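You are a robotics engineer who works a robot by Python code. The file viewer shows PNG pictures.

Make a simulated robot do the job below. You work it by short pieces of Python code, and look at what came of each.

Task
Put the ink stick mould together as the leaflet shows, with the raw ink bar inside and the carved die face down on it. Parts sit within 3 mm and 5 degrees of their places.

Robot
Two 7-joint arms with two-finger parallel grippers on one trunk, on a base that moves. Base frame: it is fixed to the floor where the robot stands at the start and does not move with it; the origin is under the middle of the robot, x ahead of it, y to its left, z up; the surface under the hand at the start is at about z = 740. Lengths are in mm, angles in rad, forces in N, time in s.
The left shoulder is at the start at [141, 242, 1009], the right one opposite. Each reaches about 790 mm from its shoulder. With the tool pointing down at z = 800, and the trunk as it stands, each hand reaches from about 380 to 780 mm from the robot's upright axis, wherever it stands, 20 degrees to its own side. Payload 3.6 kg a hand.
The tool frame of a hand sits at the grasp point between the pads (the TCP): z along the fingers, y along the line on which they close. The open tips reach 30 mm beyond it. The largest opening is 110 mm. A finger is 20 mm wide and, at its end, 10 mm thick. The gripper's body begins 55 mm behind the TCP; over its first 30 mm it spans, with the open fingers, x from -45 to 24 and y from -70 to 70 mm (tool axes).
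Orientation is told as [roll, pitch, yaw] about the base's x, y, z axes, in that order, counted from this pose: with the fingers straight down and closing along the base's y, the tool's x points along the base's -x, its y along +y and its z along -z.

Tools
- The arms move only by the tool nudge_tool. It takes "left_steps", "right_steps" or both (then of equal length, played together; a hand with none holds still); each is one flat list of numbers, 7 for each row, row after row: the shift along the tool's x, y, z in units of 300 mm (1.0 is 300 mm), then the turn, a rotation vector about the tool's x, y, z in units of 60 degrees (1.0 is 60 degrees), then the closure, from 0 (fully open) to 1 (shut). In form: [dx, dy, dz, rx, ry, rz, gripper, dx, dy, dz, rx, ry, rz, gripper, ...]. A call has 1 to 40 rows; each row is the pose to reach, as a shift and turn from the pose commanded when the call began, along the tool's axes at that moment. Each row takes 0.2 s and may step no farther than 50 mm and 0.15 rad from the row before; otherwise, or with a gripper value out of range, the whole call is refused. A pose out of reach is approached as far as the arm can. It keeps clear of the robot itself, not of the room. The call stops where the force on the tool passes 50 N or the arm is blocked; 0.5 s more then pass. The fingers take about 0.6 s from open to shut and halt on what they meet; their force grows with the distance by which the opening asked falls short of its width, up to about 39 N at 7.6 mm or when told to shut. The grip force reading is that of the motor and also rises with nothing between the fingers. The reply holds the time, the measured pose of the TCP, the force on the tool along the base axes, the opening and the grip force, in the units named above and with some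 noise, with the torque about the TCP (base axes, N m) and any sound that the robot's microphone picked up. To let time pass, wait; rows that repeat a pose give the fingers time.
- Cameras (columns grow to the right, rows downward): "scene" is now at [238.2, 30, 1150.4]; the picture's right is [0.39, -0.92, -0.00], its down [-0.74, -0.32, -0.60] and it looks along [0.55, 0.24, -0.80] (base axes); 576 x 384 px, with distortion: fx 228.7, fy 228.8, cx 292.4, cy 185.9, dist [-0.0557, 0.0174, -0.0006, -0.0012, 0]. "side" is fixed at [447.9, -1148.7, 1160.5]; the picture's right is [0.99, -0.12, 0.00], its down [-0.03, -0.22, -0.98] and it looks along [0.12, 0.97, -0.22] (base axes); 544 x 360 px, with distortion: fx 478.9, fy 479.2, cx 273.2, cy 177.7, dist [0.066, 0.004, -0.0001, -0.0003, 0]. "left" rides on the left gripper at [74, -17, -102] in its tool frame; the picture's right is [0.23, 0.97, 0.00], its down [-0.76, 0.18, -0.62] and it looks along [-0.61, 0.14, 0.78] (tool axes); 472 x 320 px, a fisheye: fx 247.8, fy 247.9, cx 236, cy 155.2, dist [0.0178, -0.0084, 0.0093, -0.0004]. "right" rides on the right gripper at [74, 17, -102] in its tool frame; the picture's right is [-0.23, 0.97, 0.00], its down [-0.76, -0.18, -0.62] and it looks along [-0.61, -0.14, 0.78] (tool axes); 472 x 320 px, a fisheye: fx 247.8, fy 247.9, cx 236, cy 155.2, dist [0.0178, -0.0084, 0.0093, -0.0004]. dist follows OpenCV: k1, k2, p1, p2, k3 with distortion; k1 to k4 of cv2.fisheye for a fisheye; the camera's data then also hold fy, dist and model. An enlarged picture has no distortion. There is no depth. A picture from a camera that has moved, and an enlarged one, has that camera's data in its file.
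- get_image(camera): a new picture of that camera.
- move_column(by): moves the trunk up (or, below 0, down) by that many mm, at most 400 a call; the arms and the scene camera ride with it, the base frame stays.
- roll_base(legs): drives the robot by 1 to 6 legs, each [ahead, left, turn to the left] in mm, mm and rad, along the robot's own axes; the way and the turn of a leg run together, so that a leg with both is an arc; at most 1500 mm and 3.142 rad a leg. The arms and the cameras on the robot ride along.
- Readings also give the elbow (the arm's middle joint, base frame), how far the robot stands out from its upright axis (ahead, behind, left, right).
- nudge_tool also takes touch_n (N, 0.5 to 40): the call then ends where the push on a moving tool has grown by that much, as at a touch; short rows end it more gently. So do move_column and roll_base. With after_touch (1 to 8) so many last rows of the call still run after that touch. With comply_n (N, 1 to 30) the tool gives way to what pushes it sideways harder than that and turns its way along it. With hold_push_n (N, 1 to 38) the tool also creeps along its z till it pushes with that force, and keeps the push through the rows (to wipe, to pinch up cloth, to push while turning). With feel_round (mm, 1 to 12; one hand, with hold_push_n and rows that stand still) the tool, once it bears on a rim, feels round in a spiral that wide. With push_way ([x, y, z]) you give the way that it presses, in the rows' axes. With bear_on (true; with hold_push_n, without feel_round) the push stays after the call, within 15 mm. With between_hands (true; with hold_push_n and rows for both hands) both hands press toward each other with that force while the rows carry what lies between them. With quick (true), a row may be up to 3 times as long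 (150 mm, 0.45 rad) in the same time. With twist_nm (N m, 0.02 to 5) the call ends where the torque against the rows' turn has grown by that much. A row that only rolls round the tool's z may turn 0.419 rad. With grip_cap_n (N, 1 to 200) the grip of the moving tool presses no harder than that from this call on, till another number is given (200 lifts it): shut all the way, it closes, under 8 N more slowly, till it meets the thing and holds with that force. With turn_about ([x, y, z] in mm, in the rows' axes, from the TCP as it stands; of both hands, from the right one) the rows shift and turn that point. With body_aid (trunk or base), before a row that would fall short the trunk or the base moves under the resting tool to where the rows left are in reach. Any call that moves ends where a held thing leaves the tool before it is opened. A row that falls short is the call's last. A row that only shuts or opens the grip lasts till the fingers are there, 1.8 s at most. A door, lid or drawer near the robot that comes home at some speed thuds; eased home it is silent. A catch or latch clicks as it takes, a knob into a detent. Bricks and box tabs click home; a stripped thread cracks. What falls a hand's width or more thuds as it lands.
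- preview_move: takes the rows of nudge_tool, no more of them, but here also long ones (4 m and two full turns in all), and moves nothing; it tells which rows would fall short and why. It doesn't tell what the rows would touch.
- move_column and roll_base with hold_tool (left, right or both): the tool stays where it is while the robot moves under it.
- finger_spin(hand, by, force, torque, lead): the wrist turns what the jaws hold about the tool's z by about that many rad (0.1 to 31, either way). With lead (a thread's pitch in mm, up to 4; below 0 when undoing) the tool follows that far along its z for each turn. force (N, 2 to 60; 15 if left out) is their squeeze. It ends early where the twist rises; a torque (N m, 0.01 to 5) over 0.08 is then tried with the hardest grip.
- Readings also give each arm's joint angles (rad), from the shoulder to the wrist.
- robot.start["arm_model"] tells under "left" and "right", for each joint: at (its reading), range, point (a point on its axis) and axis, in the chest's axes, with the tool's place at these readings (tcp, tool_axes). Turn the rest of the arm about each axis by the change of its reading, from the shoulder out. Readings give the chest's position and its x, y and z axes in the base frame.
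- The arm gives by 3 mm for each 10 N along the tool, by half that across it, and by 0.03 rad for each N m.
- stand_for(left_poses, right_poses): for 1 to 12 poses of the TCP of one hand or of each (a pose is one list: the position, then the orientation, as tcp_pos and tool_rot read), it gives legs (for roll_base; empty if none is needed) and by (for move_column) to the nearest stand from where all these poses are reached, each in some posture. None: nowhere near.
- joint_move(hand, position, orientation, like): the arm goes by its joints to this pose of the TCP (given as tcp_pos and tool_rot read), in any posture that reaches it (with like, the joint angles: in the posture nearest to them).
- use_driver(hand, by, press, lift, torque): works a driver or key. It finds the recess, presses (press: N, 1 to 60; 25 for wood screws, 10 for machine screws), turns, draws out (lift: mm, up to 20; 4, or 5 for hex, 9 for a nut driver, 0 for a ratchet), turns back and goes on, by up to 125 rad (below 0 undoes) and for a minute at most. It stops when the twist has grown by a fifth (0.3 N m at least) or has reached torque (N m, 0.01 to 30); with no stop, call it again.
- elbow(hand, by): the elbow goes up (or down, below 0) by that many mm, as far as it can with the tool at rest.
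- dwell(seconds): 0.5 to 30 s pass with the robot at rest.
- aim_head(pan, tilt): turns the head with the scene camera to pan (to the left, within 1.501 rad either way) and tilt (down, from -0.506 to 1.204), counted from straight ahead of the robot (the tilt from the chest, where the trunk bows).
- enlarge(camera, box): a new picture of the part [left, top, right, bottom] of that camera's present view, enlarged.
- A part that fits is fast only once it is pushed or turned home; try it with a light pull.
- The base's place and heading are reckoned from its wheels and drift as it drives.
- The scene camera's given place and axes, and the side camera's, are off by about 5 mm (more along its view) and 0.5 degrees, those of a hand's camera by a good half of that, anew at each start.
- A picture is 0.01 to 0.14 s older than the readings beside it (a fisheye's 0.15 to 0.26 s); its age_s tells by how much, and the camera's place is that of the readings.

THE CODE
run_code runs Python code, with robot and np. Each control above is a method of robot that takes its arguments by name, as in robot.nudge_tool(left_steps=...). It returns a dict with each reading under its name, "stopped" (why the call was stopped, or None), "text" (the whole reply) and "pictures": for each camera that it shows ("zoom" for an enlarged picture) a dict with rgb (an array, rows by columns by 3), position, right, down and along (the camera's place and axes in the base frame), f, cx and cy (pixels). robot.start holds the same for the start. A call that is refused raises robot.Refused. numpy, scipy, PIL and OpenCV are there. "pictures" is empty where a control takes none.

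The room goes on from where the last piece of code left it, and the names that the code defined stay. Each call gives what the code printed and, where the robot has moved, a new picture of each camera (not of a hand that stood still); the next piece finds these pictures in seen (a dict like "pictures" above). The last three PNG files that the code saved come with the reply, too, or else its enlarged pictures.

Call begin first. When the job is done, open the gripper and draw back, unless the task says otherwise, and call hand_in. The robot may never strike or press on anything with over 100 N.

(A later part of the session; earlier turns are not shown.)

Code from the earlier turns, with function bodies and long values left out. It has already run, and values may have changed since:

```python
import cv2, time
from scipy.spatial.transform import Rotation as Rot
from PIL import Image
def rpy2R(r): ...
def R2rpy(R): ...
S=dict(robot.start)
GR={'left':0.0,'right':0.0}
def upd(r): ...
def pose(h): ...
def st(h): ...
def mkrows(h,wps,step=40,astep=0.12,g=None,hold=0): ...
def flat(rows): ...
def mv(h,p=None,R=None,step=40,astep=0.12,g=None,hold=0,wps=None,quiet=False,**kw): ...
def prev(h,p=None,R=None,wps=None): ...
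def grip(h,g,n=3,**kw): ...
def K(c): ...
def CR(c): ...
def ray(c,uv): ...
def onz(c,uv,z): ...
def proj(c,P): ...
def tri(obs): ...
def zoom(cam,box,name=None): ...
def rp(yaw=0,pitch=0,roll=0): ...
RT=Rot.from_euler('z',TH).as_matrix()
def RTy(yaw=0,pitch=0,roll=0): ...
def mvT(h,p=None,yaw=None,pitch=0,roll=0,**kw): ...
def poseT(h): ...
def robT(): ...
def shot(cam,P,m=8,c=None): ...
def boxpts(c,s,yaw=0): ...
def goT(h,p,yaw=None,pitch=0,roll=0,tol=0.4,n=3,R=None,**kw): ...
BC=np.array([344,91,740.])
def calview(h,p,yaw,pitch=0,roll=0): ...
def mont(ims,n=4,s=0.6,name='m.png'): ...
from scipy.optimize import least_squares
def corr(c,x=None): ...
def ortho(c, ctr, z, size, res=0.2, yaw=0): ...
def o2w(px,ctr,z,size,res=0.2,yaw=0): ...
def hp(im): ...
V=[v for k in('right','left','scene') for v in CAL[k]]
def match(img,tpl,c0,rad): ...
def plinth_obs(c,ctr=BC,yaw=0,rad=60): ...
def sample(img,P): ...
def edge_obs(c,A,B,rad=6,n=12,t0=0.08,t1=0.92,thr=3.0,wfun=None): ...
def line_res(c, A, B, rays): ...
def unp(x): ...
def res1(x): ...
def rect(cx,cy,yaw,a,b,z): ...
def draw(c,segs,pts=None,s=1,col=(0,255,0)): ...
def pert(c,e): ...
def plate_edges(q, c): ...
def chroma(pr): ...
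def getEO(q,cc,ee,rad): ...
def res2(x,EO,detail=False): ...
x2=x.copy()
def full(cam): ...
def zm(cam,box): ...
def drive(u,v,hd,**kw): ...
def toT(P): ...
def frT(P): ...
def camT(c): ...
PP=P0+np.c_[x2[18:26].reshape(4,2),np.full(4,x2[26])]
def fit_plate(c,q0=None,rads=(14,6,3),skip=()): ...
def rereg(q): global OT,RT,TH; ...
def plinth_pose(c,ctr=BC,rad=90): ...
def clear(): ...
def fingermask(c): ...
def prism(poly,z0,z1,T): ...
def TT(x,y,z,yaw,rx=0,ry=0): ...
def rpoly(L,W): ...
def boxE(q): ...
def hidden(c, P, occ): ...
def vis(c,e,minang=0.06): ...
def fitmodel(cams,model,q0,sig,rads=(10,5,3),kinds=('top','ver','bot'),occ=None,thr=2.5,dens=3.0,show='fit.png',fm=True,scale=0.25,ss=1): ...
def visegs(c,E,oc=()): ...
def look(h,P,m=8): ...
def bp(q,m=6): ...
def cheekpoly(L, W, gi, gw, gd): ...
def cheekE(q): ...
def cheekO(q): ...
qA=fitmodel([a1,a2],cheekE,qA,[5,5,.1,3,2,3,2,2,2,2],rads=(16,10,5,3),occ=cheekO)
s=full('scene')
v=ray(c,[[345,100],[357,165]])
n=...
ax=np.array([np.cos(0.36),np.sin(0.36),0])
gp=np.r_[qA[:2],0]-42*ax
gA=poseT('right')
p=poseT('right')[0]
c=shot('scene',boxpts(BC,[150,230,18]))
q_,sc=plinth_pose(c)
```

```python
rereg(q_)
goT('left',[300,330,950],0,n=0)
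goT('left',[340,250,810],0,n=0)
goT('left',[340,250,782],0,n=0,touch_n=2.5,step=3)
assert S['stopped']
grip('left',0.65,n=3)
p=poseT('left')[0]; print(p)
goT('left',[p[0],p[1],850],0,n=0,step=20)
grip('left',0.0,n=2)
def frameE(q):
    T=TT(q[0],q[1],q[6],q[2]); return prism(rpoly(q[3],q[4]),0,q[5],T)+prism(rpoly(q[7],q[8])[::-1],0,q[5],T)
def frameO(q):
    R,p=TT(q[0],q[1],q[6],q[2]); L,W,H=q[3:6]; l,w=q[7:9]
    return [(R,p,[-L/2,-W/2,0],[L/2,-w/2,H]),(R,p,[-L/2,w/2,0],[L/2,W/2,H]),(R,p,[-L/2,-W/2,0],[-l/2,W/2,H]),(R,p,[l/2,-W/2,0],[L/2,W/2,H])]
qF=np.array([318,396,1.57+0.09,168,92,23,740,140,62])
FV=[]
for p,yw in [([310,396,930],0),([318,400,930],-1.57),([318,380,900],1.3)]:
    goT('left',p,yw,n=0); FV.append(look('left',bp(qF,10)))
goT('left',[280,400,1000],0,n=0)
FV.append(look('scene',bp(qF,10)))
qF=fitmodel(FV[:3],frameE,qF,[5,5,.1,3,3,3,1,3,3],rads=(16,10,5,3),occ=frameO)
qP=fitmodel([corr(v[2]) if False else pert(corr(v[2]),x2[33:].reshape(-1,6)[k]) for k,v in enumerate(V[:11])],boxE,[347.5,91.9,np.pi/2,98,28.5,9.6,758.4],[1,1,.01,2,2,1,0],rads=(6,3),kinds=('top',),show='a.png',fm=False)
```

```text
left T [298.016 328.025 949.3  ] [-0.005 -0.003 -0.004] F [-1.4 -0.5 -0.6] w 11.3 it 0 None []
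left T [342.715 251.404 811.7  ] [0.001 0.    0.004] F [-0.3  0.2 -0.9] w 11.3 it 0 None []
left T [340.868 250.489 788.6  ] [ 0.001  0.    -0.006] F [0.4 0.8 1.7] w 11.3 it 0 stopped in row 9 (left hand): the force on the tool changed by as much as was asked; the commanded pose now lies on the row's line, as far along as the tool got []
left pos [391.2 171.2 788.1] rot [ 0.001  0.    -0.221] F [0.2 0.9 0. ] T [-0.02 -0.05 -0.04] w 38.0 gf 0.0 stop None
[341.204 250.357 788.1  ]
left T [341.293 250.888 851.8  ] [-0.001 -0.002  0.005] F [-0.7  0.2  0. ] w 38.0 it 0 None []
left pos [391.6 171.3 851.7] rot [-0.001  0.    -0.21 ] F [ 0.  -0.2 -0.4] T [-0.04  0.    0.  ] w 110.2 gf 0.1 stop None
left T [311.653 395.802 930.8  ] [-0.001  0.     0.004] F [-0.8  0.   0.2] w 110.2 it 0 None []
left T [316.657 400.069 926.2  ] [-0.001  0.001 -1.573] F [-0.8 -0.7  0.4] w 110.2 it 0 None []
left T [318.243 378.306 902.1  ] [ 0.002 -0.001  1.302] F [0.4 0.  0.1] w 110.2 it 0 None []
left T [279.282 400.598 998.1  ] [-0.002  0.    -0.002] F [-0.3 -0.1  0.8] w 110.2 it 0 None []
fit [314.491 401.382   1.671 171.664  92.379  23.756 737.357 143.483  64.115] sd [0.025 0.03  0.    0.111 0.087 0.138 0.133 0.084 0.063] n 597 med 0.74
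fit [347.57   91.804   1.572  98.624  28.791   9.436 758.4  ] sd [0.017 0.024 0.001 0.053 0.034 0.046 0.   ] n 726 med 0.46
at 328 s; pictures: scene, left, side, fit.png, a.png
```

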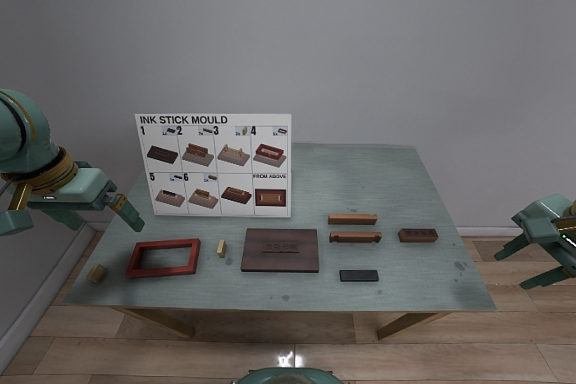

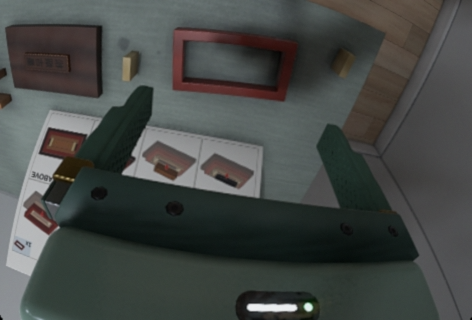

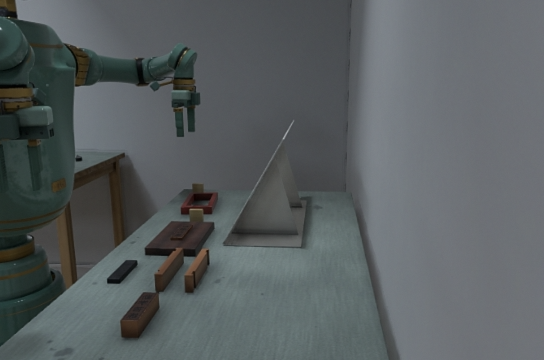

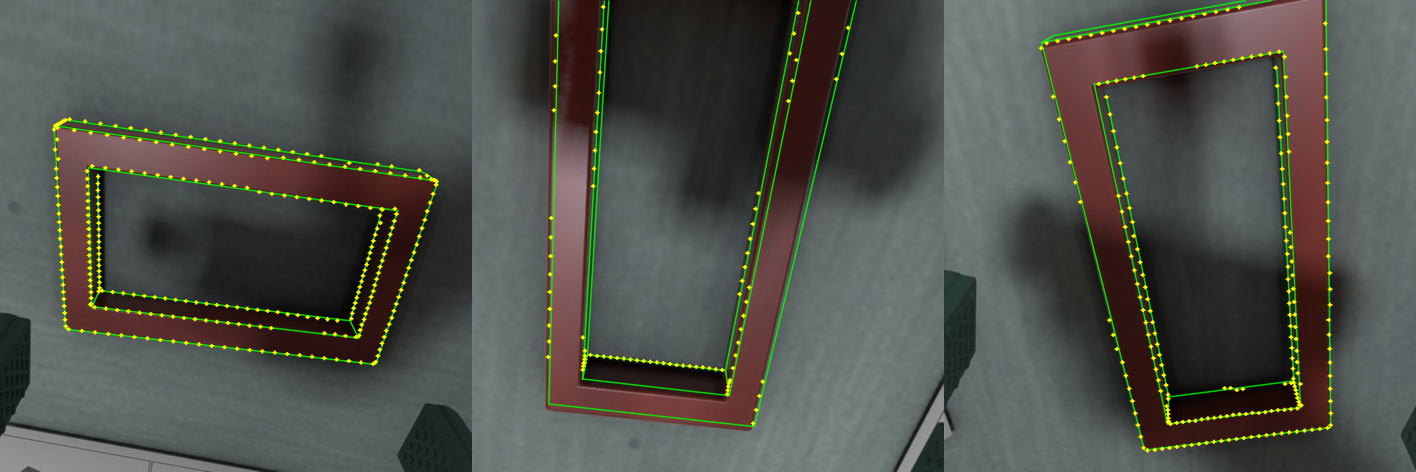

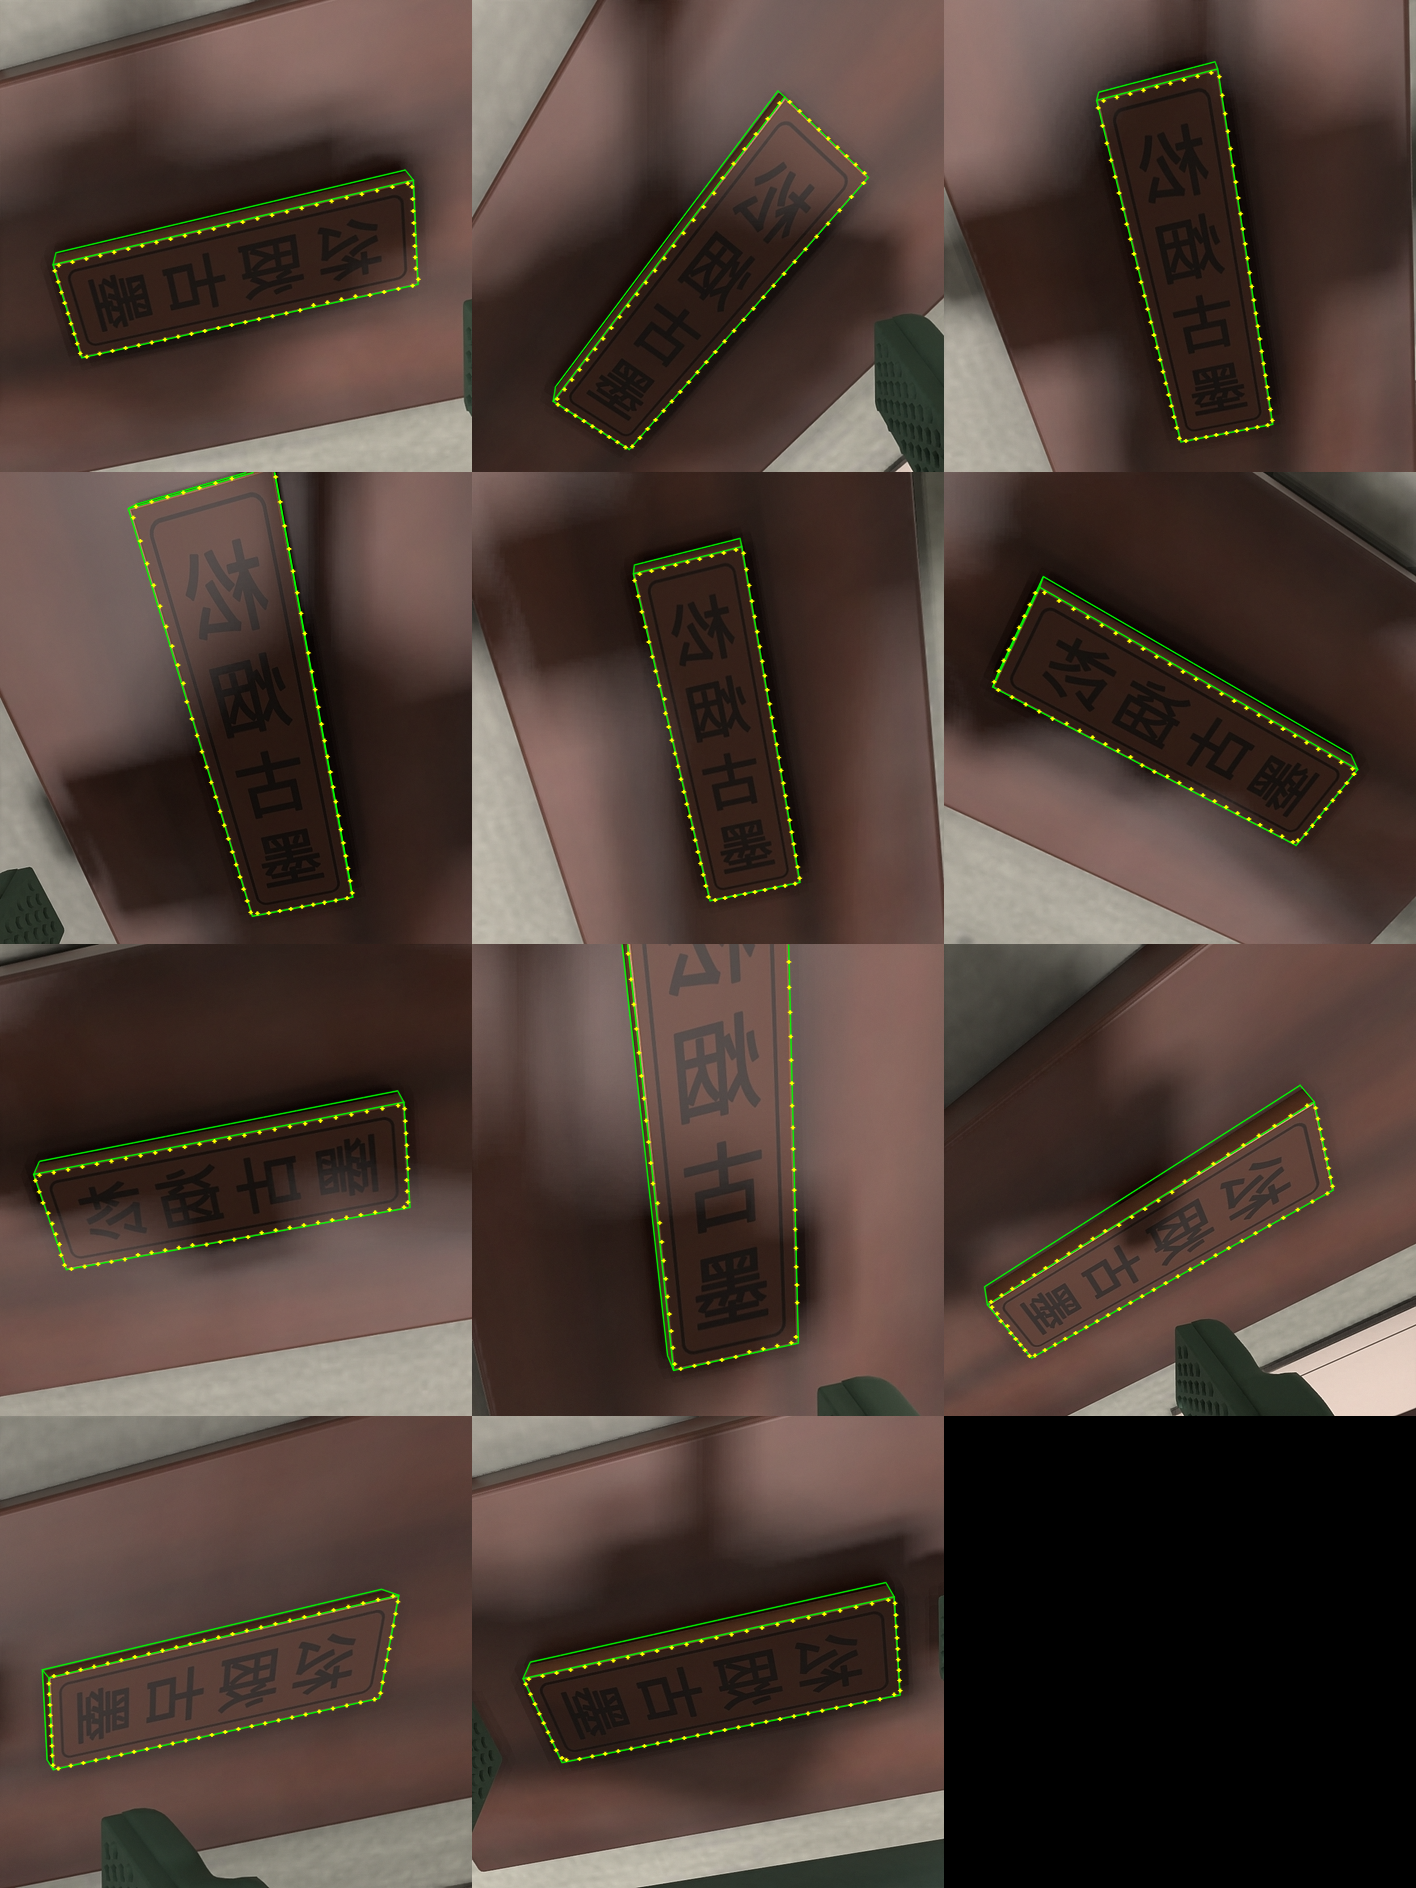

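```python
goT('right',[330,-150,930],-1.57,n=0)
goT('right',[347,92,850],-1.57,n=0)
def rel(h,d=(0,0,0),rv=(0,0,0),n=1,hold=1,**kw):
    # d, rv in table axes
    p,R=pose(h); a=R.T@(RT@np.array(d,float))/300; b=R.T@(RT@np.array(rv,float))/(np.pi/3)
    rows=[list(a*(i+1)/n)+list(b*(i+1)/n)+[GR[h]] for i in range(n)]; rows+=[rows[-1]]*hold
    return upd(robot.nudge_tool(**{h+'_steps':flat(rows)},**kw))
def rd(h,tag=''):
    a,b=poseT(h); print(tag,a.round(1),b,toT(S['chest position']).round(1),np.array(S[h+'_joint angles']))
for i in range(3): upd(robot.dwell(seconds=0.5)); rd('right','dwell')
for d in [(0.5,0,0)]*4+[(-0.5,0,0)]*4+[(0,0.5,0)]*4+[(0,-0.5,0)]*4+[(0,0,-2)]*5:
    rel('right',d); rd('right',str(d))
```

```text
right T [ 327.643 -146.397  931.7  ] [-0.001 -0.002 -1.567] F [ 0.1 -0.1 -0.4] w 38.1 it 0 None []
right T [347.961  90.716 849.8  ] [ 0.001  0.002 -1.574] F [ 0.7  0.1 -1.2] w 38.1 it 0 None []
dwell [348.1  91.1 849.8] [ 0.001  0.003 -1.574] [ -37.4   61.4 1175. ] [ 1.375  0.126 -1.557  1.532 -2.508  1.845 -0.737]
dwell [348.1  91.  849.8] [ 0.001  0.003 -1.574] [ -37.4   61.4 1175. ] [ 1.375  0.126 -1.555  1.532 -2.508  1.845 -0.737]
dwell [348.1  91.  849.9] [ 0.001  0.003 -1.574] [ -37.4   61.3 1175. ] [ 1.375  0.126 -1.555  1.531 -2.508  1.845 -0.737]
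(0.5, 0, 0) [348.4  90.8 849. ] [ 0.001  0.003 -1.574] [ -37.4   61.4 1175. ] [ 1.374  0.122 -1.557  1.525 -2.506  1.843 -0.738]
(0.5, 0, 0) [348.4  90.8 848.9] [ 0.001  0.003 -1.574] [ -37.4   61.4 1175. ] [ 1.374  0.122 -1.557  1.525 -2.506  1.843 -0.738]
(0.5, 0, 0) [350.6  92.1 851. ] [ 0.001  0.003 -1.576] [ -37.3   61.4 1174.9] [ 1.375  0.12  -1.555  1.52  -2.505  1.843 -0.742]
(0.5, 0, 0) [351.4  90.8 850.6] [ 0.001  0.003 -1.574] [ -37.4   61.3 1175. ] [ 1.375  0.124 -1.555  1.52  -2.505  1.841 -0.744]
(-0.5, 0, 0) [351.4  90.8 850.5] [ 0.001  0.003 -1.574] [ -37.4   61.3 1175. ] [ 1.375  0.124 -1.555  1.52  -2.505  1.841 -0.744]
(-0.5, 0, 0) [350.9  89.1 849.5] [ 0.001  0.003 -1.574] [ -37.4   61.3 1174.9] [ 1.374  0.127 -1.557  1.524 -2.505  1.84  -0.742]
(-0.5, 0, 0) [350.9  89.  849.4] [ 0.001  0.003 -1.574] [ -37.4   61.3 1175. ] [ 1.374  0.127 -1.557  1.524 -2.505  1.84  -0.742]
(-0.5, 0, 0) [349.6  89.2 850.7] [ 0.001  0.003 -1.574] [ -37.4   61.3 1175. ] [ 1.375  0.127 -1.557  1.527 -2.505  1.841 -0.74 ]
(0, 0.5, 0) [349.7  89.2 850.6] [ 0.001  0.003 -1.574] [ -37.4   61.3 1175. ] [ 1.375  0.127 -1.557  1.527 -2.505  1.841 -0.74 ]
(0, 0.5, 0) [349.9  90.2 848.3] [ 0.001  0.003 -1.576] [ -37.4   61.4 1174.9] [ 1.374  0.122 -1.557  1.52  -2.505  1.84  -0.742]
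(0, 0.5, 0) [349.7  90.3 848.3] [ 0.001  0.003 -1.574] [ -37.4   61.4 1175. ] [ 1.374  0.122 -1.557  1.52  -2.505  1.84  -0.742]
(0, 0.5, 0) [350.2  92.3 849.9] [ 0.001  0.003 -1.574] [ -37.4   61.3 1175. ] [ 1.377  0.119 -1.557  1.518 -2.505  1.841 -0.74 ]
(0, -0.5, 0) [350.9  91.2 850.8] [ 0.001  0.003 -1.574] [ -37.4   61.3 1174.9] [ 1.375  0.12  -1.557  1.518 -2.503  1.84  -0.742]
(0, -0.5, 0) [350.8  91.1 850.7] [ 0.001  0.003 -1.574] [ -37.4   61.3 1175. ] [ 1.375  0.12  -1.557  1.518 -2.505  1.84  -0.742]
(0, -0.5, 0) [350.9  90.5 849.7] [ 0.001  0.003 -1.574] [ -37.4   61.4 1174.9] [ 1.375  0.124 -1.557  1.522 -2.503  1.84  -0.74 ]
(0, -0.5, 0) [350.7  90.6 849.7] [ 0.001  0.003 -1.574] [ -37.4   61.3 1175. ] [ 1.375  0.124 -1.557  1.522 -2.503  1.84  -0.74 ]
(0, 0, -2) [349.9  90.7 847.1] [ 0.001  0.003 -1.574] [ -37.4   61.3 1174.9] [ 1.372  0.122 -1.559  1.522 -2.506  1.838 -0.738]
(0, 0, -2) [350.7  90.7 844. ] [ 0.001  0.003 -1.574] [ -37.4   61.3 1174.9] [ 1.367  0.124 -1.562  1.52  -2.508  1.831 -0.738]
(0, 0, -2) [349.8  90.8 842.6] [ 0.001  0.003 -1.574] [ -37.5   61.3 1175. ] [ 1.363  0.122 -1.564  1.517 -2.51   1.827 -0.737]
(0, 0, -2) [349.4  90.6 841.8] [ 0.001  0.003 -1.574] [ -37.4   61.3 1174.9] [ 1.361  0.126 -1.564  1.515 -2.51   1.824 -0.738]
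(0, 0, -2) [351.8  89.3 839.2] [ 0.001  0.003 -1.574] [ -37.4   61.3 1174.9] [ 1.356  0.124 -1.566  1.513 -2.512  1.819 -0.737]
at 345 s; pictures: scene, right, side
```

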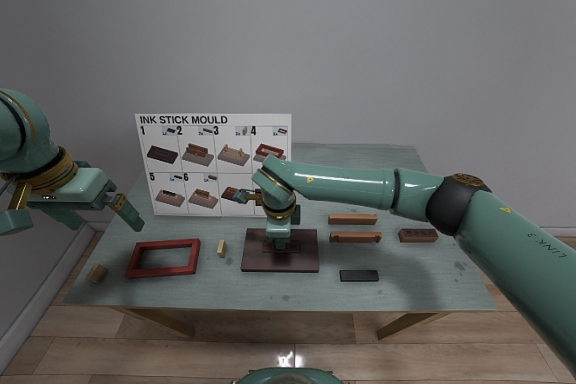

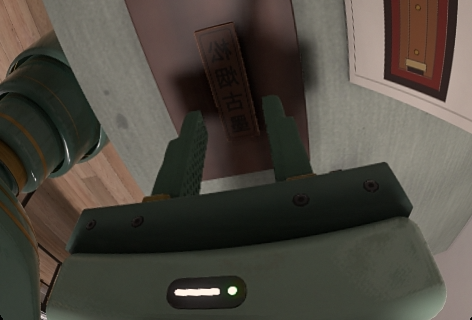

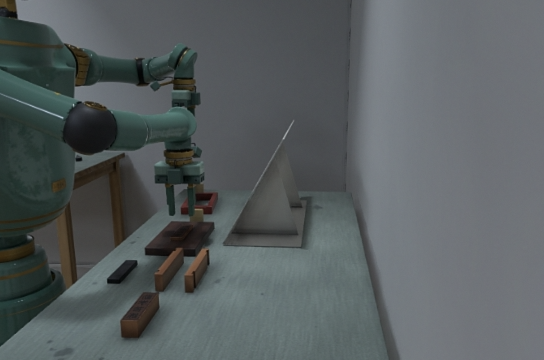

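```python
def fingermask(c):
    im=cv2.GaussianBlur(c['rgb'].astype(np.float32),(0,0),1.5)
    R_,G_,B_=im[...,0],im[...,1],im[...,2]
    k=1.45 if c['cam']!='right' else 1.12
    m=((G_>R_*k+1)&(G_<80)).astype(np.uint8)
    m=cv2.morphologyEx(m,cv2.MORPH_OPEN,np.ones((5,5),np.uint8))
    return cv2.dilate(m,np.ones((9,9),np.uint8))>0
def plinth3(c):
    # apparent offset (seen minus true) of the plinth, with height
    o=plinth_obs(c,BC,0,30); ks=[a[0] for a in o]; rr=ray(c,[a[1] for a in o])
    def f(y):
        R=Rot.from_euler('z',y[3]).as_matrix(); m=PP.mean(0)
        return np.cross((PP[ks]-m)@R.T+m+y[:3]-c['position'],rr).ravel()
    return least_squares(f,np.zeros(4)).x
PB=boxpts(BC+[3,1,18],[34,104,10])
grip('right',0.3,n=2)
cum=np.zeros(3)
def test(d,**kw):
    global cum
    rel('right',d,**kw); cum=cum+d
    c=look('right',PB); e=plinth3(c); a=poseT('right')[0]
    print(d,'cmd',cum,'read-cmd',(a-cum).round(1),'true-cmd',(a-e[:3]-cum).round(2),'seen',e.round(3))
for d in [(0,0,0)]*3+[(0.5,0,0)]*3+[(0,0,2)]*3+[(0,0,-2)]*3+[(0,0,10),(0,0,-10)]*2: test(np.array(d,float))
```

```text
right pos [367.   12.  839.2] rot [ 0.001  0.003 -1.789] F [ 0.1 -0.5  0.1] T [-0.02 -0.02  0.  ] w 77.0 gf 0.0 stop None
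[0. 0. 0.] cmd [0. 0. 0.] read-cmd [351.6  89.7 839.2] true-cmd [351.77  89.31 839.  ] seen [-0.196  0.35   0.204 -0.001]
[0. 0. 0.] cmd [0. 0. 0.] read-cmd [351.6  89.7 839.2] true-cmd [351.78  89.31 839.02] seen [-0.208  0.357  0.184 -0.001]
[0. 0. 0.] cmd [0. 0. 0.] read-cmd [351.6  89.7 839.2] true-cmd [351.76  89.33 839.02] seen [-0.19   0.336  0.185 -0.001]
[0.5 0.  0. ] cmd [0.5 0.  0. ] read-cmd [349.2  88.8 839.6] true-cmd [349.58  90.11 838.84] seen [-0.374 -1.264  0.757  0.001]
[0.5 0.  0. ] cmd [1. 0. 0.] read-cmd [350.6  89.1 839.7] true-cmd [351.07  88.16 839.72] seen [-0.474  0.891 -0.024  0.001]
[0.5 0.  0. ] cmd [1.5 0.  0. ] read-cmd [350.6  89.3 839.2] true-cmd [351.03  88.35 839.1 ] seen [-0.465  0.91   0.097  0.001]
[0. 0. 2.] cmd [1.5 0.  2. ] read-cmd [350.2  90.  839. ] true-cmd [350.5   89.66 838.39] seen [-0.3    0.335  0.613 -0.   ]
[0. 0. 2.] cmd [1.5 0.  4. ] read-cmd [350.7  91.1 839.1] true-cmd [351.78  90.26 839.26] seen [-1.108  0.864 -0.158  0.001]
[0. 0. 2.] cmd [1.5 0.  6. ] read-cmd [350.9  89.7 839.2] true-cmd [351.33  89.11 837.93] seen [-0.458  0.627  1.265  0.001]
[ 0.  0. -2.] cmd [1.5 0.  4. ] read-cmd [349.8  90.9 840.3] true-cmd [349.75  89.91 839.93] seen [ 0.042  1.024  0.37  -0.001]
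[ 0.  0. -2.] cmd [1.5 0.  2. ] read-cmd [349.9  89.7 840.8] true-cmd [350.4   89.91 841.18] seen [-0.546 -0.191 -0.377  0.002]
[ 0.  0. -2.] cmd [1.5 0.  0. ] read-cmd [351.1  89.9 840.2] true-cmd [351.02  89.75 840.37] seen [ 0.127  0.144 -0.171 -0.001]
[ 0.  0. 10.] cmd [ 1.5  0.  10. ] read-cmd [350.3  90.  839.8] true-cmd [350.64  90.74 840.27] seen [-0.344 -0.716 -0.474  0.001]
[  0.   0. -10.] cmd [1.5 0.  0. ] read-cmd [349.1  89.9 839.6] true-cmd [348.55  89.61 839.6 ] seen [ 0.554  0.248 -0.004  0.001]
[ 0.  0. 10.] cmd [ 1.5  0.  10. ] read-cmd [349.2  89.9 839.5] true-cmd [349.86  90.61 838.88] seen [-0.659 -0.729  0.616  0.   ]
[  0.   0. -10.] cmd [1.5 0.  0. ] read-cmd [348.3  89.7 838.7] true-cmd [347.83  88.86 839.19] seen [ 0.493  0.826 -0.488  0.001]
at 363 s; pictures: scene, right, side, 482_zoom.png, 486_zoom.png, 490_zoom.png
```

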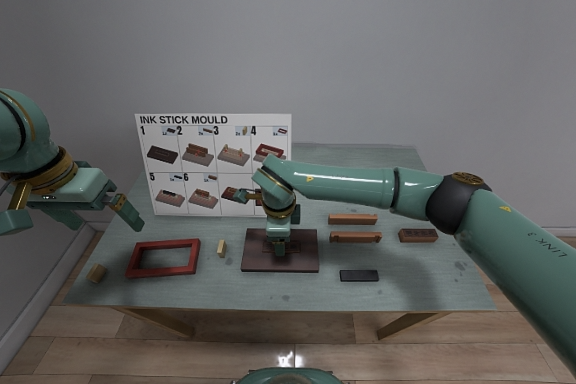

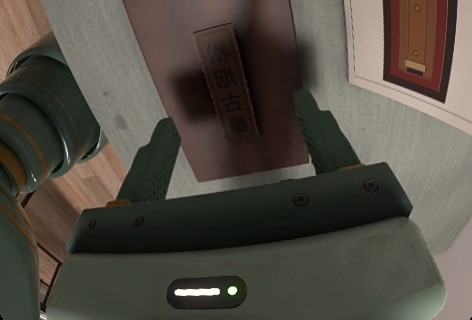

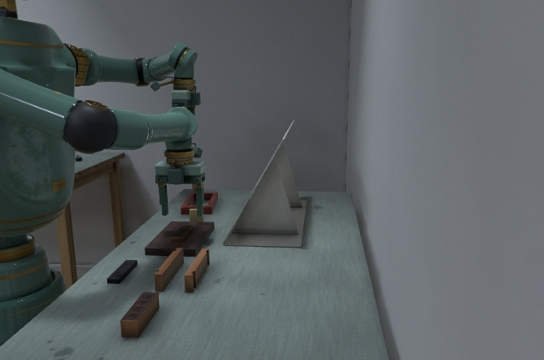

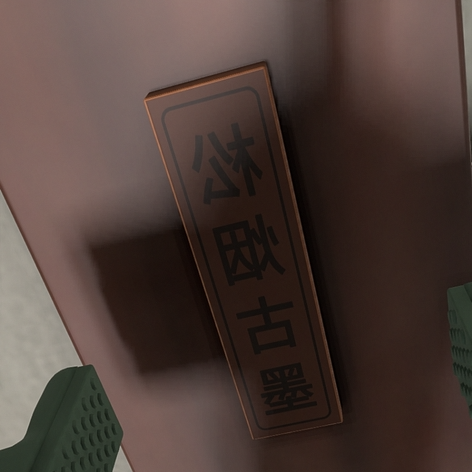

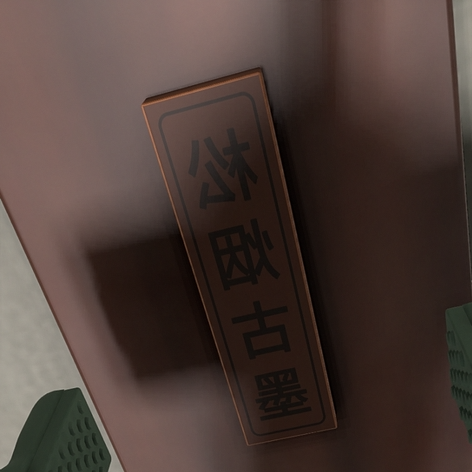

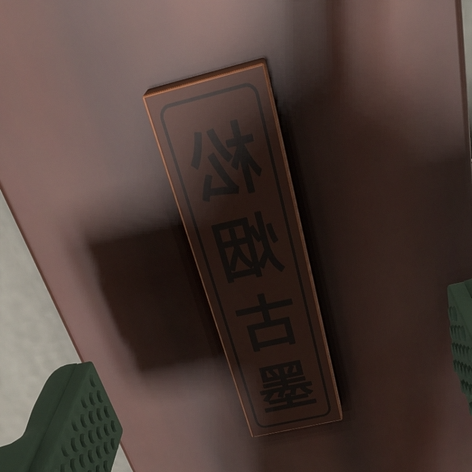

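```python
for d in [(0.3,0,0)]*6+[(0,0,-0.3)]*6: test(np.array(d,float))
print('multi-row')
for d in [(0,0,3),(0,0,3),(0,0,-3),(0,0,-3)]: test(np.array(d,float),n=15)
print('touch')
for d in [(0,0,3),(0,0,-3),(0,0,3),(0,0,-3)]: test(np.array(d,float),n=10,touch_n=3)
Image.fromarray(np.zeros((8,8,3),np.uint8)).save('a.png')
```

```text
[0.3 0.  0. ] cmd [1.8 0.  0. ] read-cmd [350.7  88.8 839.5] true-cmd [350.55  89.28 840.16] seen [ 0.116 -0.446 -0.659  0.001]
[0.3 0.  0. ] cmd [2.1 0.  0. ] read-cmd [350.7  89.  840. ] true-cmd [350.24  88.77 840.27] seen [ 0.496  0.249 -0.266  0.002]
[0.3 0.  0. ] cmd [2.4 0.  0. ] read-cmd [350.5  88.9 840. ] true-cmd [349.97  88.63 840.34] seen [ 0.491  0.293 -0.336  0.002]
[0.3 0.  0. ] cmd [2.7 0.  0. ] read-cmd [350.3  88.9 840. ] true-cmd [349.74  88.74 840.23] seen [ 0.513  0.206 -0.228  0.002]
[0.3 0.  0. ] cmd [3. 0. 0.] read-cmd [349.4  90.4 839.7] true-cmd [348.92  90.05 840.15] seen [ 0.517  0.312 -0.451  0.001]
[0.3 0.  0. ] cmd [3.3 0.  0. ] read-cmd [350.4  89.8 838.7] true-cmd [350.29  90.62 839.09] seen [ 0.098 -0.801 -0.392  0.001]
[ 0.   0.  -0.3] cmd [ 3.3  0.  -0.3] read-cmd [350.8  90.  838.6] true-cmd [350.71  90.83 839.2 ] seen [ 0.042 -0.826 -0.603  0.   ]
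[ 0.   0.  -0.3] cmd [ 3.3  0.  -0.6] read-cmd [350.6  90.5 840.6] true-cmd [351.24  90.45 839.99] seen [-0.689  0.021  0.61   0.001]
[ 0.   0.  -0.3] cmd [ 3.3  0.  -0.9] read-cmd [349.5  89.4 841.2] true-cmd [350.37  89.11 841.21] seen [-0.82   0.317 -0.012  0.001]
[ 0.   0.  -0.3] cmd [ 3.3  0.  -1.2] read-cmd [349.6  89.5 841.5] true-cmd [350.49  89.09 841.47] seen [-0.847  0.361  0.032  0.001]
[ 0.   0.  -0.3] cmd [ 3.3  0.  -1.5] read-cmd [351.2  90.5 839.7] true-cmd [351.27  90.5  839.16] seen [-0.108 -0.003  0.542 -0.001]
[ 0.   0.  -0.3] cmd [ 3.3  0.  -1.8] read-cmd [348.9  91.2 840. ] true-cmd [349.11  90.55 839.61] seen [-0.16   0.691  0.389 -0.001]
multi-row
[0. 0. 3.] cmd [3.3 0.  1.2] read-cmd [350.7  89.1 840.3] true-cmd [350.42  88.91 840.86] seen [ 0.238  0.149 -0.563  0.002]
[0. 0. 3.] cmd [3.3 0.  4.2] read-cmd [350.6  89.8 840.3] true-cmd [351.93  89.98 840.09] seen [-1.327 -0.217  0.207 -0.   ]
[ 0.  0. -3.] cmd [3.3 0.  1.2] read-cmd [351.1  89.8 839.4] true-cmd [351.01  89.41 840.27] seen [ 0.099  0.361 -0.868  0.001]
[ 0.  0. -3.] cmd [ 3.3  0.  -1.8] read-cmd [350.   90.6 839.6] true-cmd [350.35  90.12 839.81] seen [-0.329  0.437 -0.214  0.   ]
touch
[0. 0. 3.] cmd [3.3 0.  1.2] read-cmd [349.5  88.9 840.3] true-cmd [349.5   88.84 840.93] seen [-0.035  0.058 -0.634  0.   ]
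[ 0.  0. -3.] cmd [ 3.3  0.  -1.8] read-cmd [349.   88.9 839.8] true-cmd [348.86  88.55 838.76] seen [0.192 0.359 1.043 0.   ]
[0. 0. 3.] cmd [3.3 0.  1.2] read-cmd [351.1  89.8 840.1] true-cmd [351.65  89.57 839.57] seen [-0.536  0.199  0.528  0.001]
[ 0.  0. -3.] cmd [ 3.3  0.  -1.8] read-cmd [349.6  89.8 839.4] true-cmd [350.03  90.08 839.21] seen [-0.468 -0.239  0.187  0.   ]
at 403 s; pictures: scene, side, a.png
```

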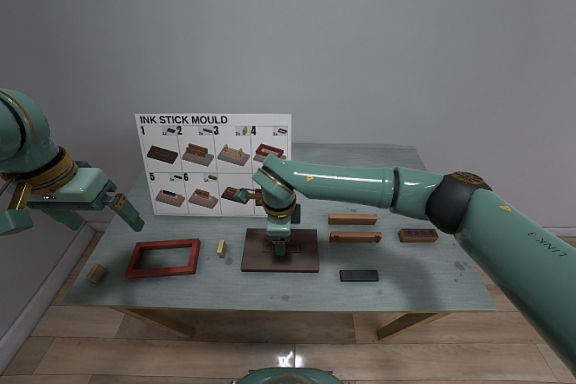

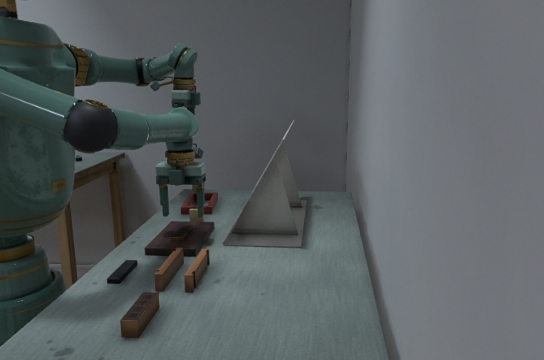

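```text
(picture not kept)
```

```python
def truepos(h='right'):
    c=look(h,PB); e=plinth3(c); a,b=poseT(h); print('true',(a-e[:3]).round(2),'read',a.round(1),b,'F',np.array(S[h+'_contact_force']),S['stopped']); return a-e[:3]
truepos()
for by in (-3,-3,6):
    upd(robot.move_column(by=by)); truepos()
for i in range(3):
    t0=S['time']; r=upd(robot.nudge_tool(right_steps=[0,0,0,0,0,0,GR['right']]*2,hold_push_n=2)); print(S['time']-t0,r['text'].split('\n')[-1]); truepos()
Image.fromarray(np.zeros((8,8,3),np.uint8)).save('a.png')
```

```text
true [353.47  90.07 837.42] read [353.   89.9 837.6] [ 0.001  0.003 -1.574] F [0.1 0.3 0. ] None
true [353.85  91.56 835.28] read [354.2  90.7 835. ] [ 0.001  0.003 -1.574] F [ 0.6 -0.7 -0.3] None
true [354.07  89.86 830.08] read [353.3  90.6 830.5] [ 0.001  0.003 -1.574] F [-0.1  0.3  1. ] None
true [354.14  88.71 838.92] read [352.4  88.8 838.6] [ 0.001  0.003 -1.574] F [-0.1  0.2 -0.5] None
0.9000000000000341 head pan, tilt: [0.0, 0.85]
true [353.14  89.41 836.51] read [353.2  89.8 836.7] [ 0.001  0.003 -1.574] F [-0.6 -0.9  0.6] None
0.5999999999999659 head pan, tilt: [0.0, 0.85]
true [352.28  90.62 834.58] read [353.1  90.7 835.1] [ 0.001  0.003 -1.574] F [-0.4  0.3  0. ] None
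0.6999999999999886 head pan, tilt: [0.0, 0.85]
true [354.75  91.06 832.07] read [354.   90.8 832.4] [ 0.001  0.003 -1.574] F [ 0.3 -0.7 -0.3] None
at 411 s; pictures: scene, right, side, a.png
```

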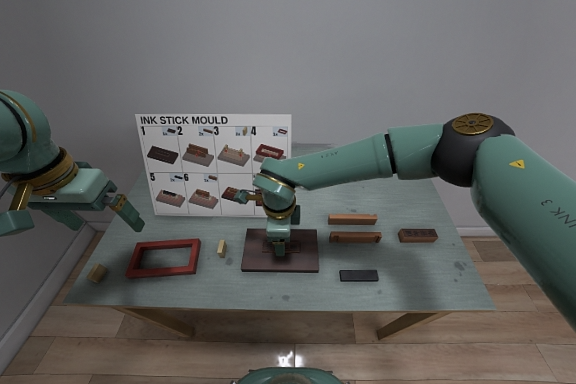

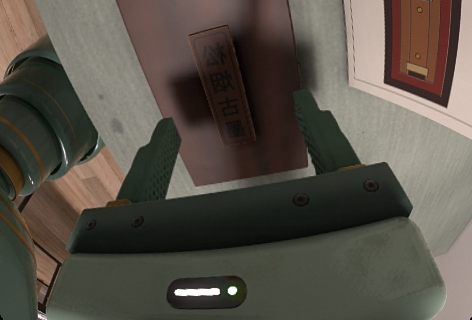

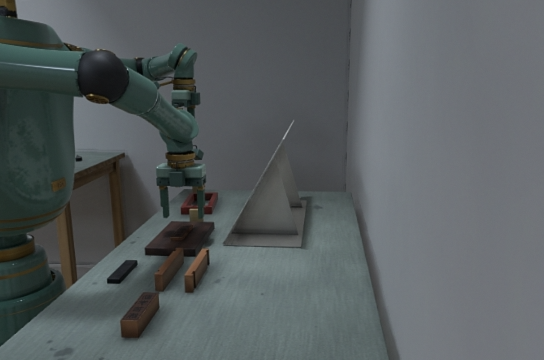

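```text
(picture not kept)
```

```python
def shiftc(c,e):
    d=dict(c); d['position']=c['position']+e; return d
def fitmodel(cams,model,q0,sig,rads=(10,5,3),kinds=('top','ver','bot'),occ=None,thr=2.5,dens=3.0,show='fit.png',fm=True,scale=0.2,ss=1,csig=0.0,grp=None,pts=None,quiet=False):
    """pts: optional function(q)-> list of (ci, P(n,3), rays(n,3))"""
    q0=np.array(q0,float); q=q0.copy(); sig=np.array(sig,float); fr=sig>0; nf=fr.sum()
    grp=list(range(len(cams))) if grp is None else grp; ng=(max(grp)+1) if csig else 0
    y=np.zeros(nf+3*ng)
    for c in cams:
        if '_m' not in c: c['_m']=fingermask(c)
        if '_g' not in c: c['_g']=cv2.GaussianBlur(c['rgb'].astype(np.float32),(0,0),0.8)
    def cc(y): return [shiftc(c,y[nf+3*grp[i]:nf+3*grp[i]+3]*csig) for i,c in enumerate(cams)] if ng else cams
    for rad in rads:
        obs=[]; E=model(q); oc=occ(q) if occ else []
        for ci,c in enumerate(cc(y)):
            for k,e in enumerate(E):
                if e[4] not in kinds or not vis(c,e): continue
                L=np.linalg.norm(e[1]-e[0]); mg=min(0.3,1.5/L)
                o=edge_obs(c,e[0],e[1],rad,int(np.clip(L/dens,3,25)),mg,1-mg,thr=thr)
                if not o: continue
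                ts=np.array([a[0] for a in o]); uv=np.array([a[1] for a in o])
                keep=~hidden(c,e[0]+ts[:,None]*(e[1]-e[0]),oc)
                if fm and c['cam']!='side': keep&=~c['_m'][uv[:,1].round().astype(int),uv[:,0].round().astype(int)]
                if keep.sum()>=2: obs.append((ci,k,ray(c,uv[keep]),uv[keep]))
        ci_=np.concatenate([[o[0]]*len(o[2]) for o in obs]); k_=np.concatenate([[o[1]]*len(o[2]) for o in obs]); R_=np.concatenate([o[2] for o in obs])
        def f(y):
            qq=q.copy(); qq[fr]=q0[fr]+y[:nf]*sig[fr]; E=model(qq); C=np.array([c['position'] for c in cc(y)])
            A=np.array([e[0] for e in E]); D=np.array([e[1] for e in E])-A
            n=np.cross(R_,D[k_]); n/=np.linalg.norm(n,axis=1)[:,None]
            r=(n*(A[k_]-C[ci_])).sum(1)/(scale*max(1,rad/4))
            ex=[np.cross(P-C[ci],rr).ravel()/0.04 for ci,P,rr in pts(qq)] if pts else []
            return np.concatenate([np.sign(r)*np.sqrt(np.log1p(r*r))]+ex+[y])
        s=least_squares(f,y,max_nfev=25); y=s.x; q[fr]=q0[fr]+y[:nf]*sig[fr]
    sd=np.zeros(len(q)); sd[fr]=np.sqrt(np.diag(np.linalg.inv(s.jac.T@s.jac)))[:nf]*sig[fr]
    if show:
        E=model(q); ims=[]
        for ci,c in enumerate(cc(y)):
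            ims.append(draw(c,visegs(c,E,occ(q) if occ else []),[p for o in obs if o[0]==ci for p in o[3]],s=ss))
        mont(ims,min(3,len(ims)),1,show)
    if not quiet: print('fit',q,'\n sd',sd,'n',len(k_),'med',np.median(np.abs(s.fun[:len(k_)])).round(2),'cam',y[nf:]*csig)
    global LASTOFF; LASTOFF=(y[nf:]*csig).reshape(-1,3)
    return q
rel('right',(0,0,30),n=1)
grip('right',0.0,n=2)
PB2=boxpts(np.array([412,-115,740.]),[85,150,38]); CV=[]
for p,yw in [([412,-100,900],-1.57),([400,-115,880],0),([420,-115,880],-3.1),([400,-100,900],-0.8),([412,-115,900],-2.3),([360,-115,900],0)]:
    goT('right',p,yw,n=0); CV.append(look('right',PB2))
def two(q): return np.r_[q[0:3],q[6:]],np.r_[q[3:6],q[6:]]
q2=fitmodel(CV,lambda q:cheekE(two(q)[0])+cheekE(two(q)[1]),[441,-115,-1.571,382.4,-115.5,1.571,140,16,35,740,50,13,4.3],[3,3,.05,3,3,.05,2,1,2,1,1,1,1],rads=(10,6,3,2),occ=lambda q:cheekO(two(q)[0])+cheekO(two(q)[1]),csig=0.5)
```

```text
right pos [369.5  11.5 864.5] rot [ 0.001  0.003 -1.789] F [-0.6  0.2 -0.4] T [ 0.03 -0.02  0.01] w 110.2 gf 0.1 stop None
right T [411.291 -98.729 898.3  ] [ 0.003 -0.002 -1.573] F [ 1.  -0.7 -0.3] w 110.2 it 0 None []
right T [ 399.325 -115.164  881.   ] [ 0.003  0.002 -0.001] F [-0.1  0.7  0.1] w 110.2 it 0 None []
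right T [ 419.95  -116.796  879.5  ] [-0.002 -0.002 -3.102] F [ 0.   0.4 -0.2] w 110.2 it 0 None []
right T [399.782 -98.993 899.8  ] [-0.003 -0.002 -0.804] F [-0.8  0.   0.1] w 110.2 it 0 None []
right T [ 412.639 -113.788  898.6  ] [ 0.005 -0.005 -2.305] F [ 0.6  0.1 -0.3] w 110.2 it 0 None []
right T [ 358.775 -116.968  901.2  ] [0.006 0.002 0.003] F [ 0.6 -0.1  0.1] w 110.2 it 0 None []
fit [ 441.067 -115.081   -1.57   382.308 -113.743    1.571  139.189   15.753   35.495  740.737   49.505   12.942    3.997] 
 sd [0.222 0.219 0.    0.205 0.217 0.    0.275 0.036 0.091 0.53  0.099 0.039 0.025] n 1767 med 0.35 cam [-1.624  0.373  0.941 -0.261 -0.545 -0.467 -0.184  1.043  0.681  0.052 -1.022  0.244  1.793 -0.606 -0.675  0.224  0.711 -0.908]
at 438 s; pictures: scene, right, side, fit.png
```

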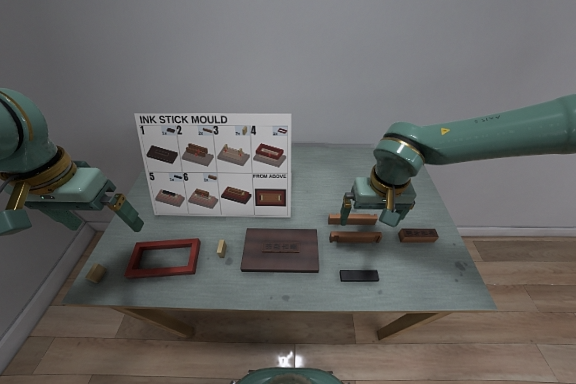

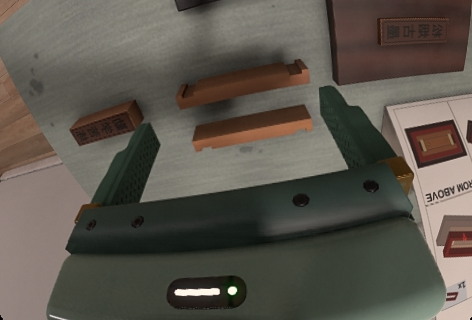

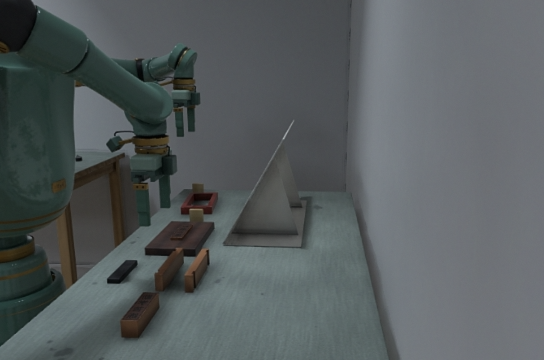

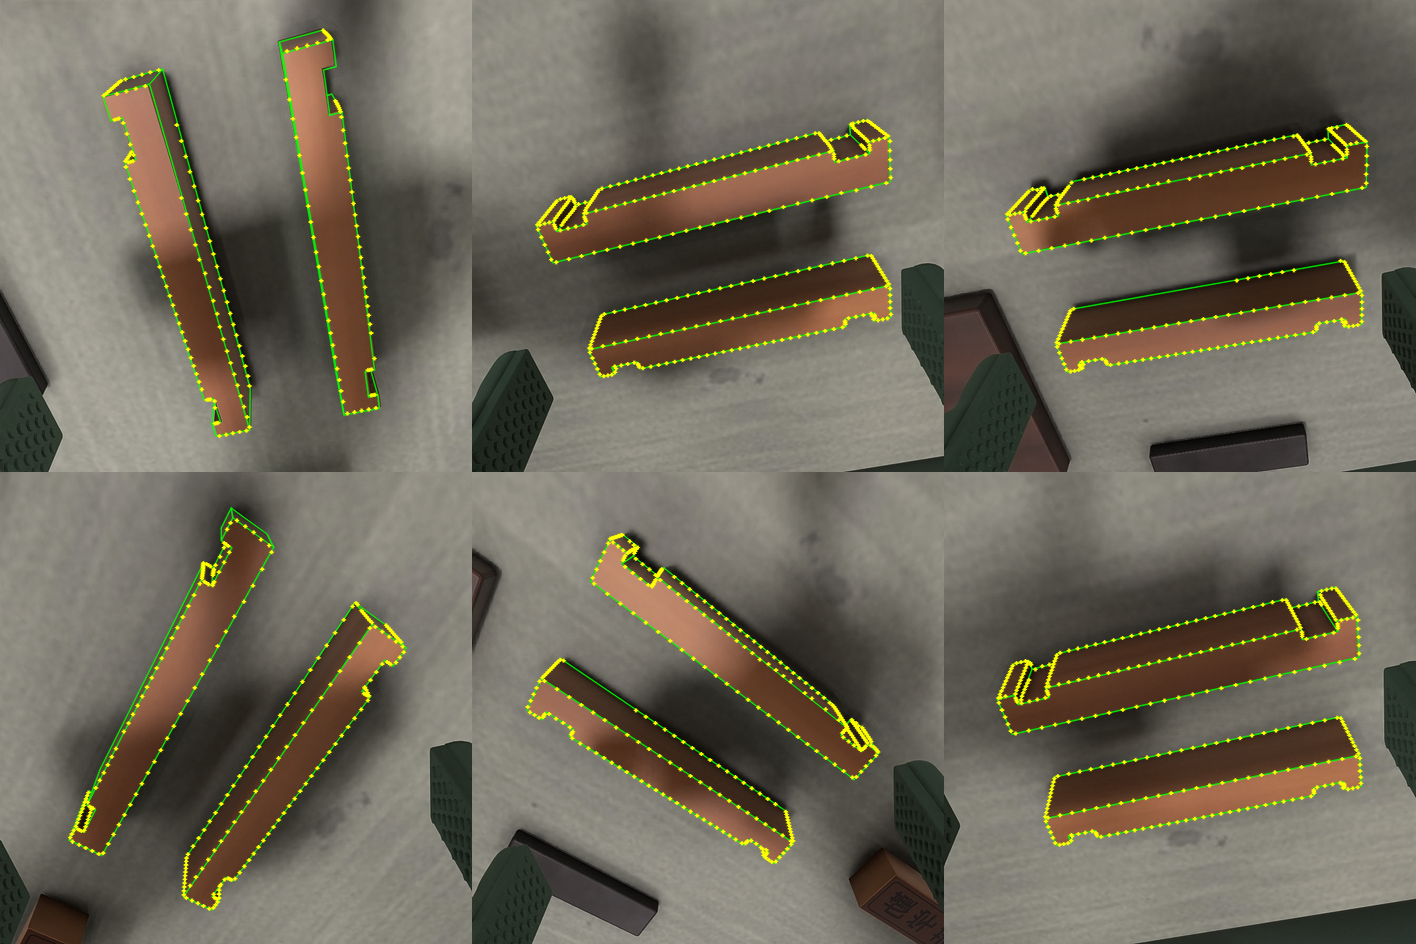

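```python
goT('right',[400,-120,900],-1.57,n=0)
qE=np.array([341,250.4,0,36.6,12,35.5,740.5]); EV=[]
for p,yw in [([330,250,850],0),([341,240,850],-0.8),([341,235,850],-1.57),([341,260,850],0.8),([341,265,850],1.4)]:
    goT('left',p,yw,n=0); EV.append(look('left',bp(qE,10)))
qE=fitmodel(EV,boxE,qE,[3,3,.05,1,1,1,0.5],rads=(14,8,4,3),csig=0.6,dens=2,show='a.png')
for c in FV: c.pop('_m',None)
qF=fitmodel(FV[:3],frameE,np.r_[qF[:6],740.3,qF[7:]],[5,5,.1,3,3,3,.3,3,3],rads=(10,5,3),occ=frameO,csig=0.8)
goT('left',[300,380,950],0,n=0)
```

```text
right T [ 400.699 -119.572  899.7  ] [-0.001 -0.004 -1.573] F [-0.4  0.   0.1] w 110.2 it 0 None []
left T [329.533 247.089 849.7  ] [ 0.003  0.002 -0.001] F [-0.9 -0.1  0.2] w 110.2 it 0 None []
left T [342.098 242.057 852.1  ] [-0.001  0.    -0.804] F [ 0.  -1.1 -0.4] w 110.2 it 0 None []
left T [340.18  236.314 849.1  ] [ 0.004  0.004 -1.569] F [-0.7  0.2  0.4] w 110.2 it 0 None []
left T [341.095 259.751 849.5  ] [0.001 0.004 0.799] F [ 0.4  0.3 -0.8] w 110.2 it 0 None []
left T [341.266 265.521 849.8  ] [0.002 0.004 1.402] F [ 0.   0.1 -0.2] w 110.2 it 0 None []
fit [341.403 249.56   -0.005  36.54   11.769  35.605 740.637] 
 sd [0.284 0.27  0.001 0.095 0.041 0.148 0.447] n 524 med 0.23 cam [ 0.178 -0.154 -0.19  -0.6   -0.506 -0.176 -0.473 -0.076 -0.508 -0.748  0.668  0.337  1.627  0.102  0.34 ]
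fit [313.776 400.306   1.675 169.759  91.73   23.404 740.402 142.34   63.18 ] 
 sd [0.464 0.464 0.    0.328 0.18  0.147 0.295 0.274 0.124] n 675 med 0.71 cam [ 0.164 -0.597 -0.272  0.884  0.944 -0.868 -1.029 -0.32   0.411]
left T [299.053 380.866 951.   ] [ 0.001 -0.005 -0.002] F [0.4 0.1 0.3] w 110.2 it 0 None []
at 459 s; pictures: scene, right, left, side, a.png, fit.png
```

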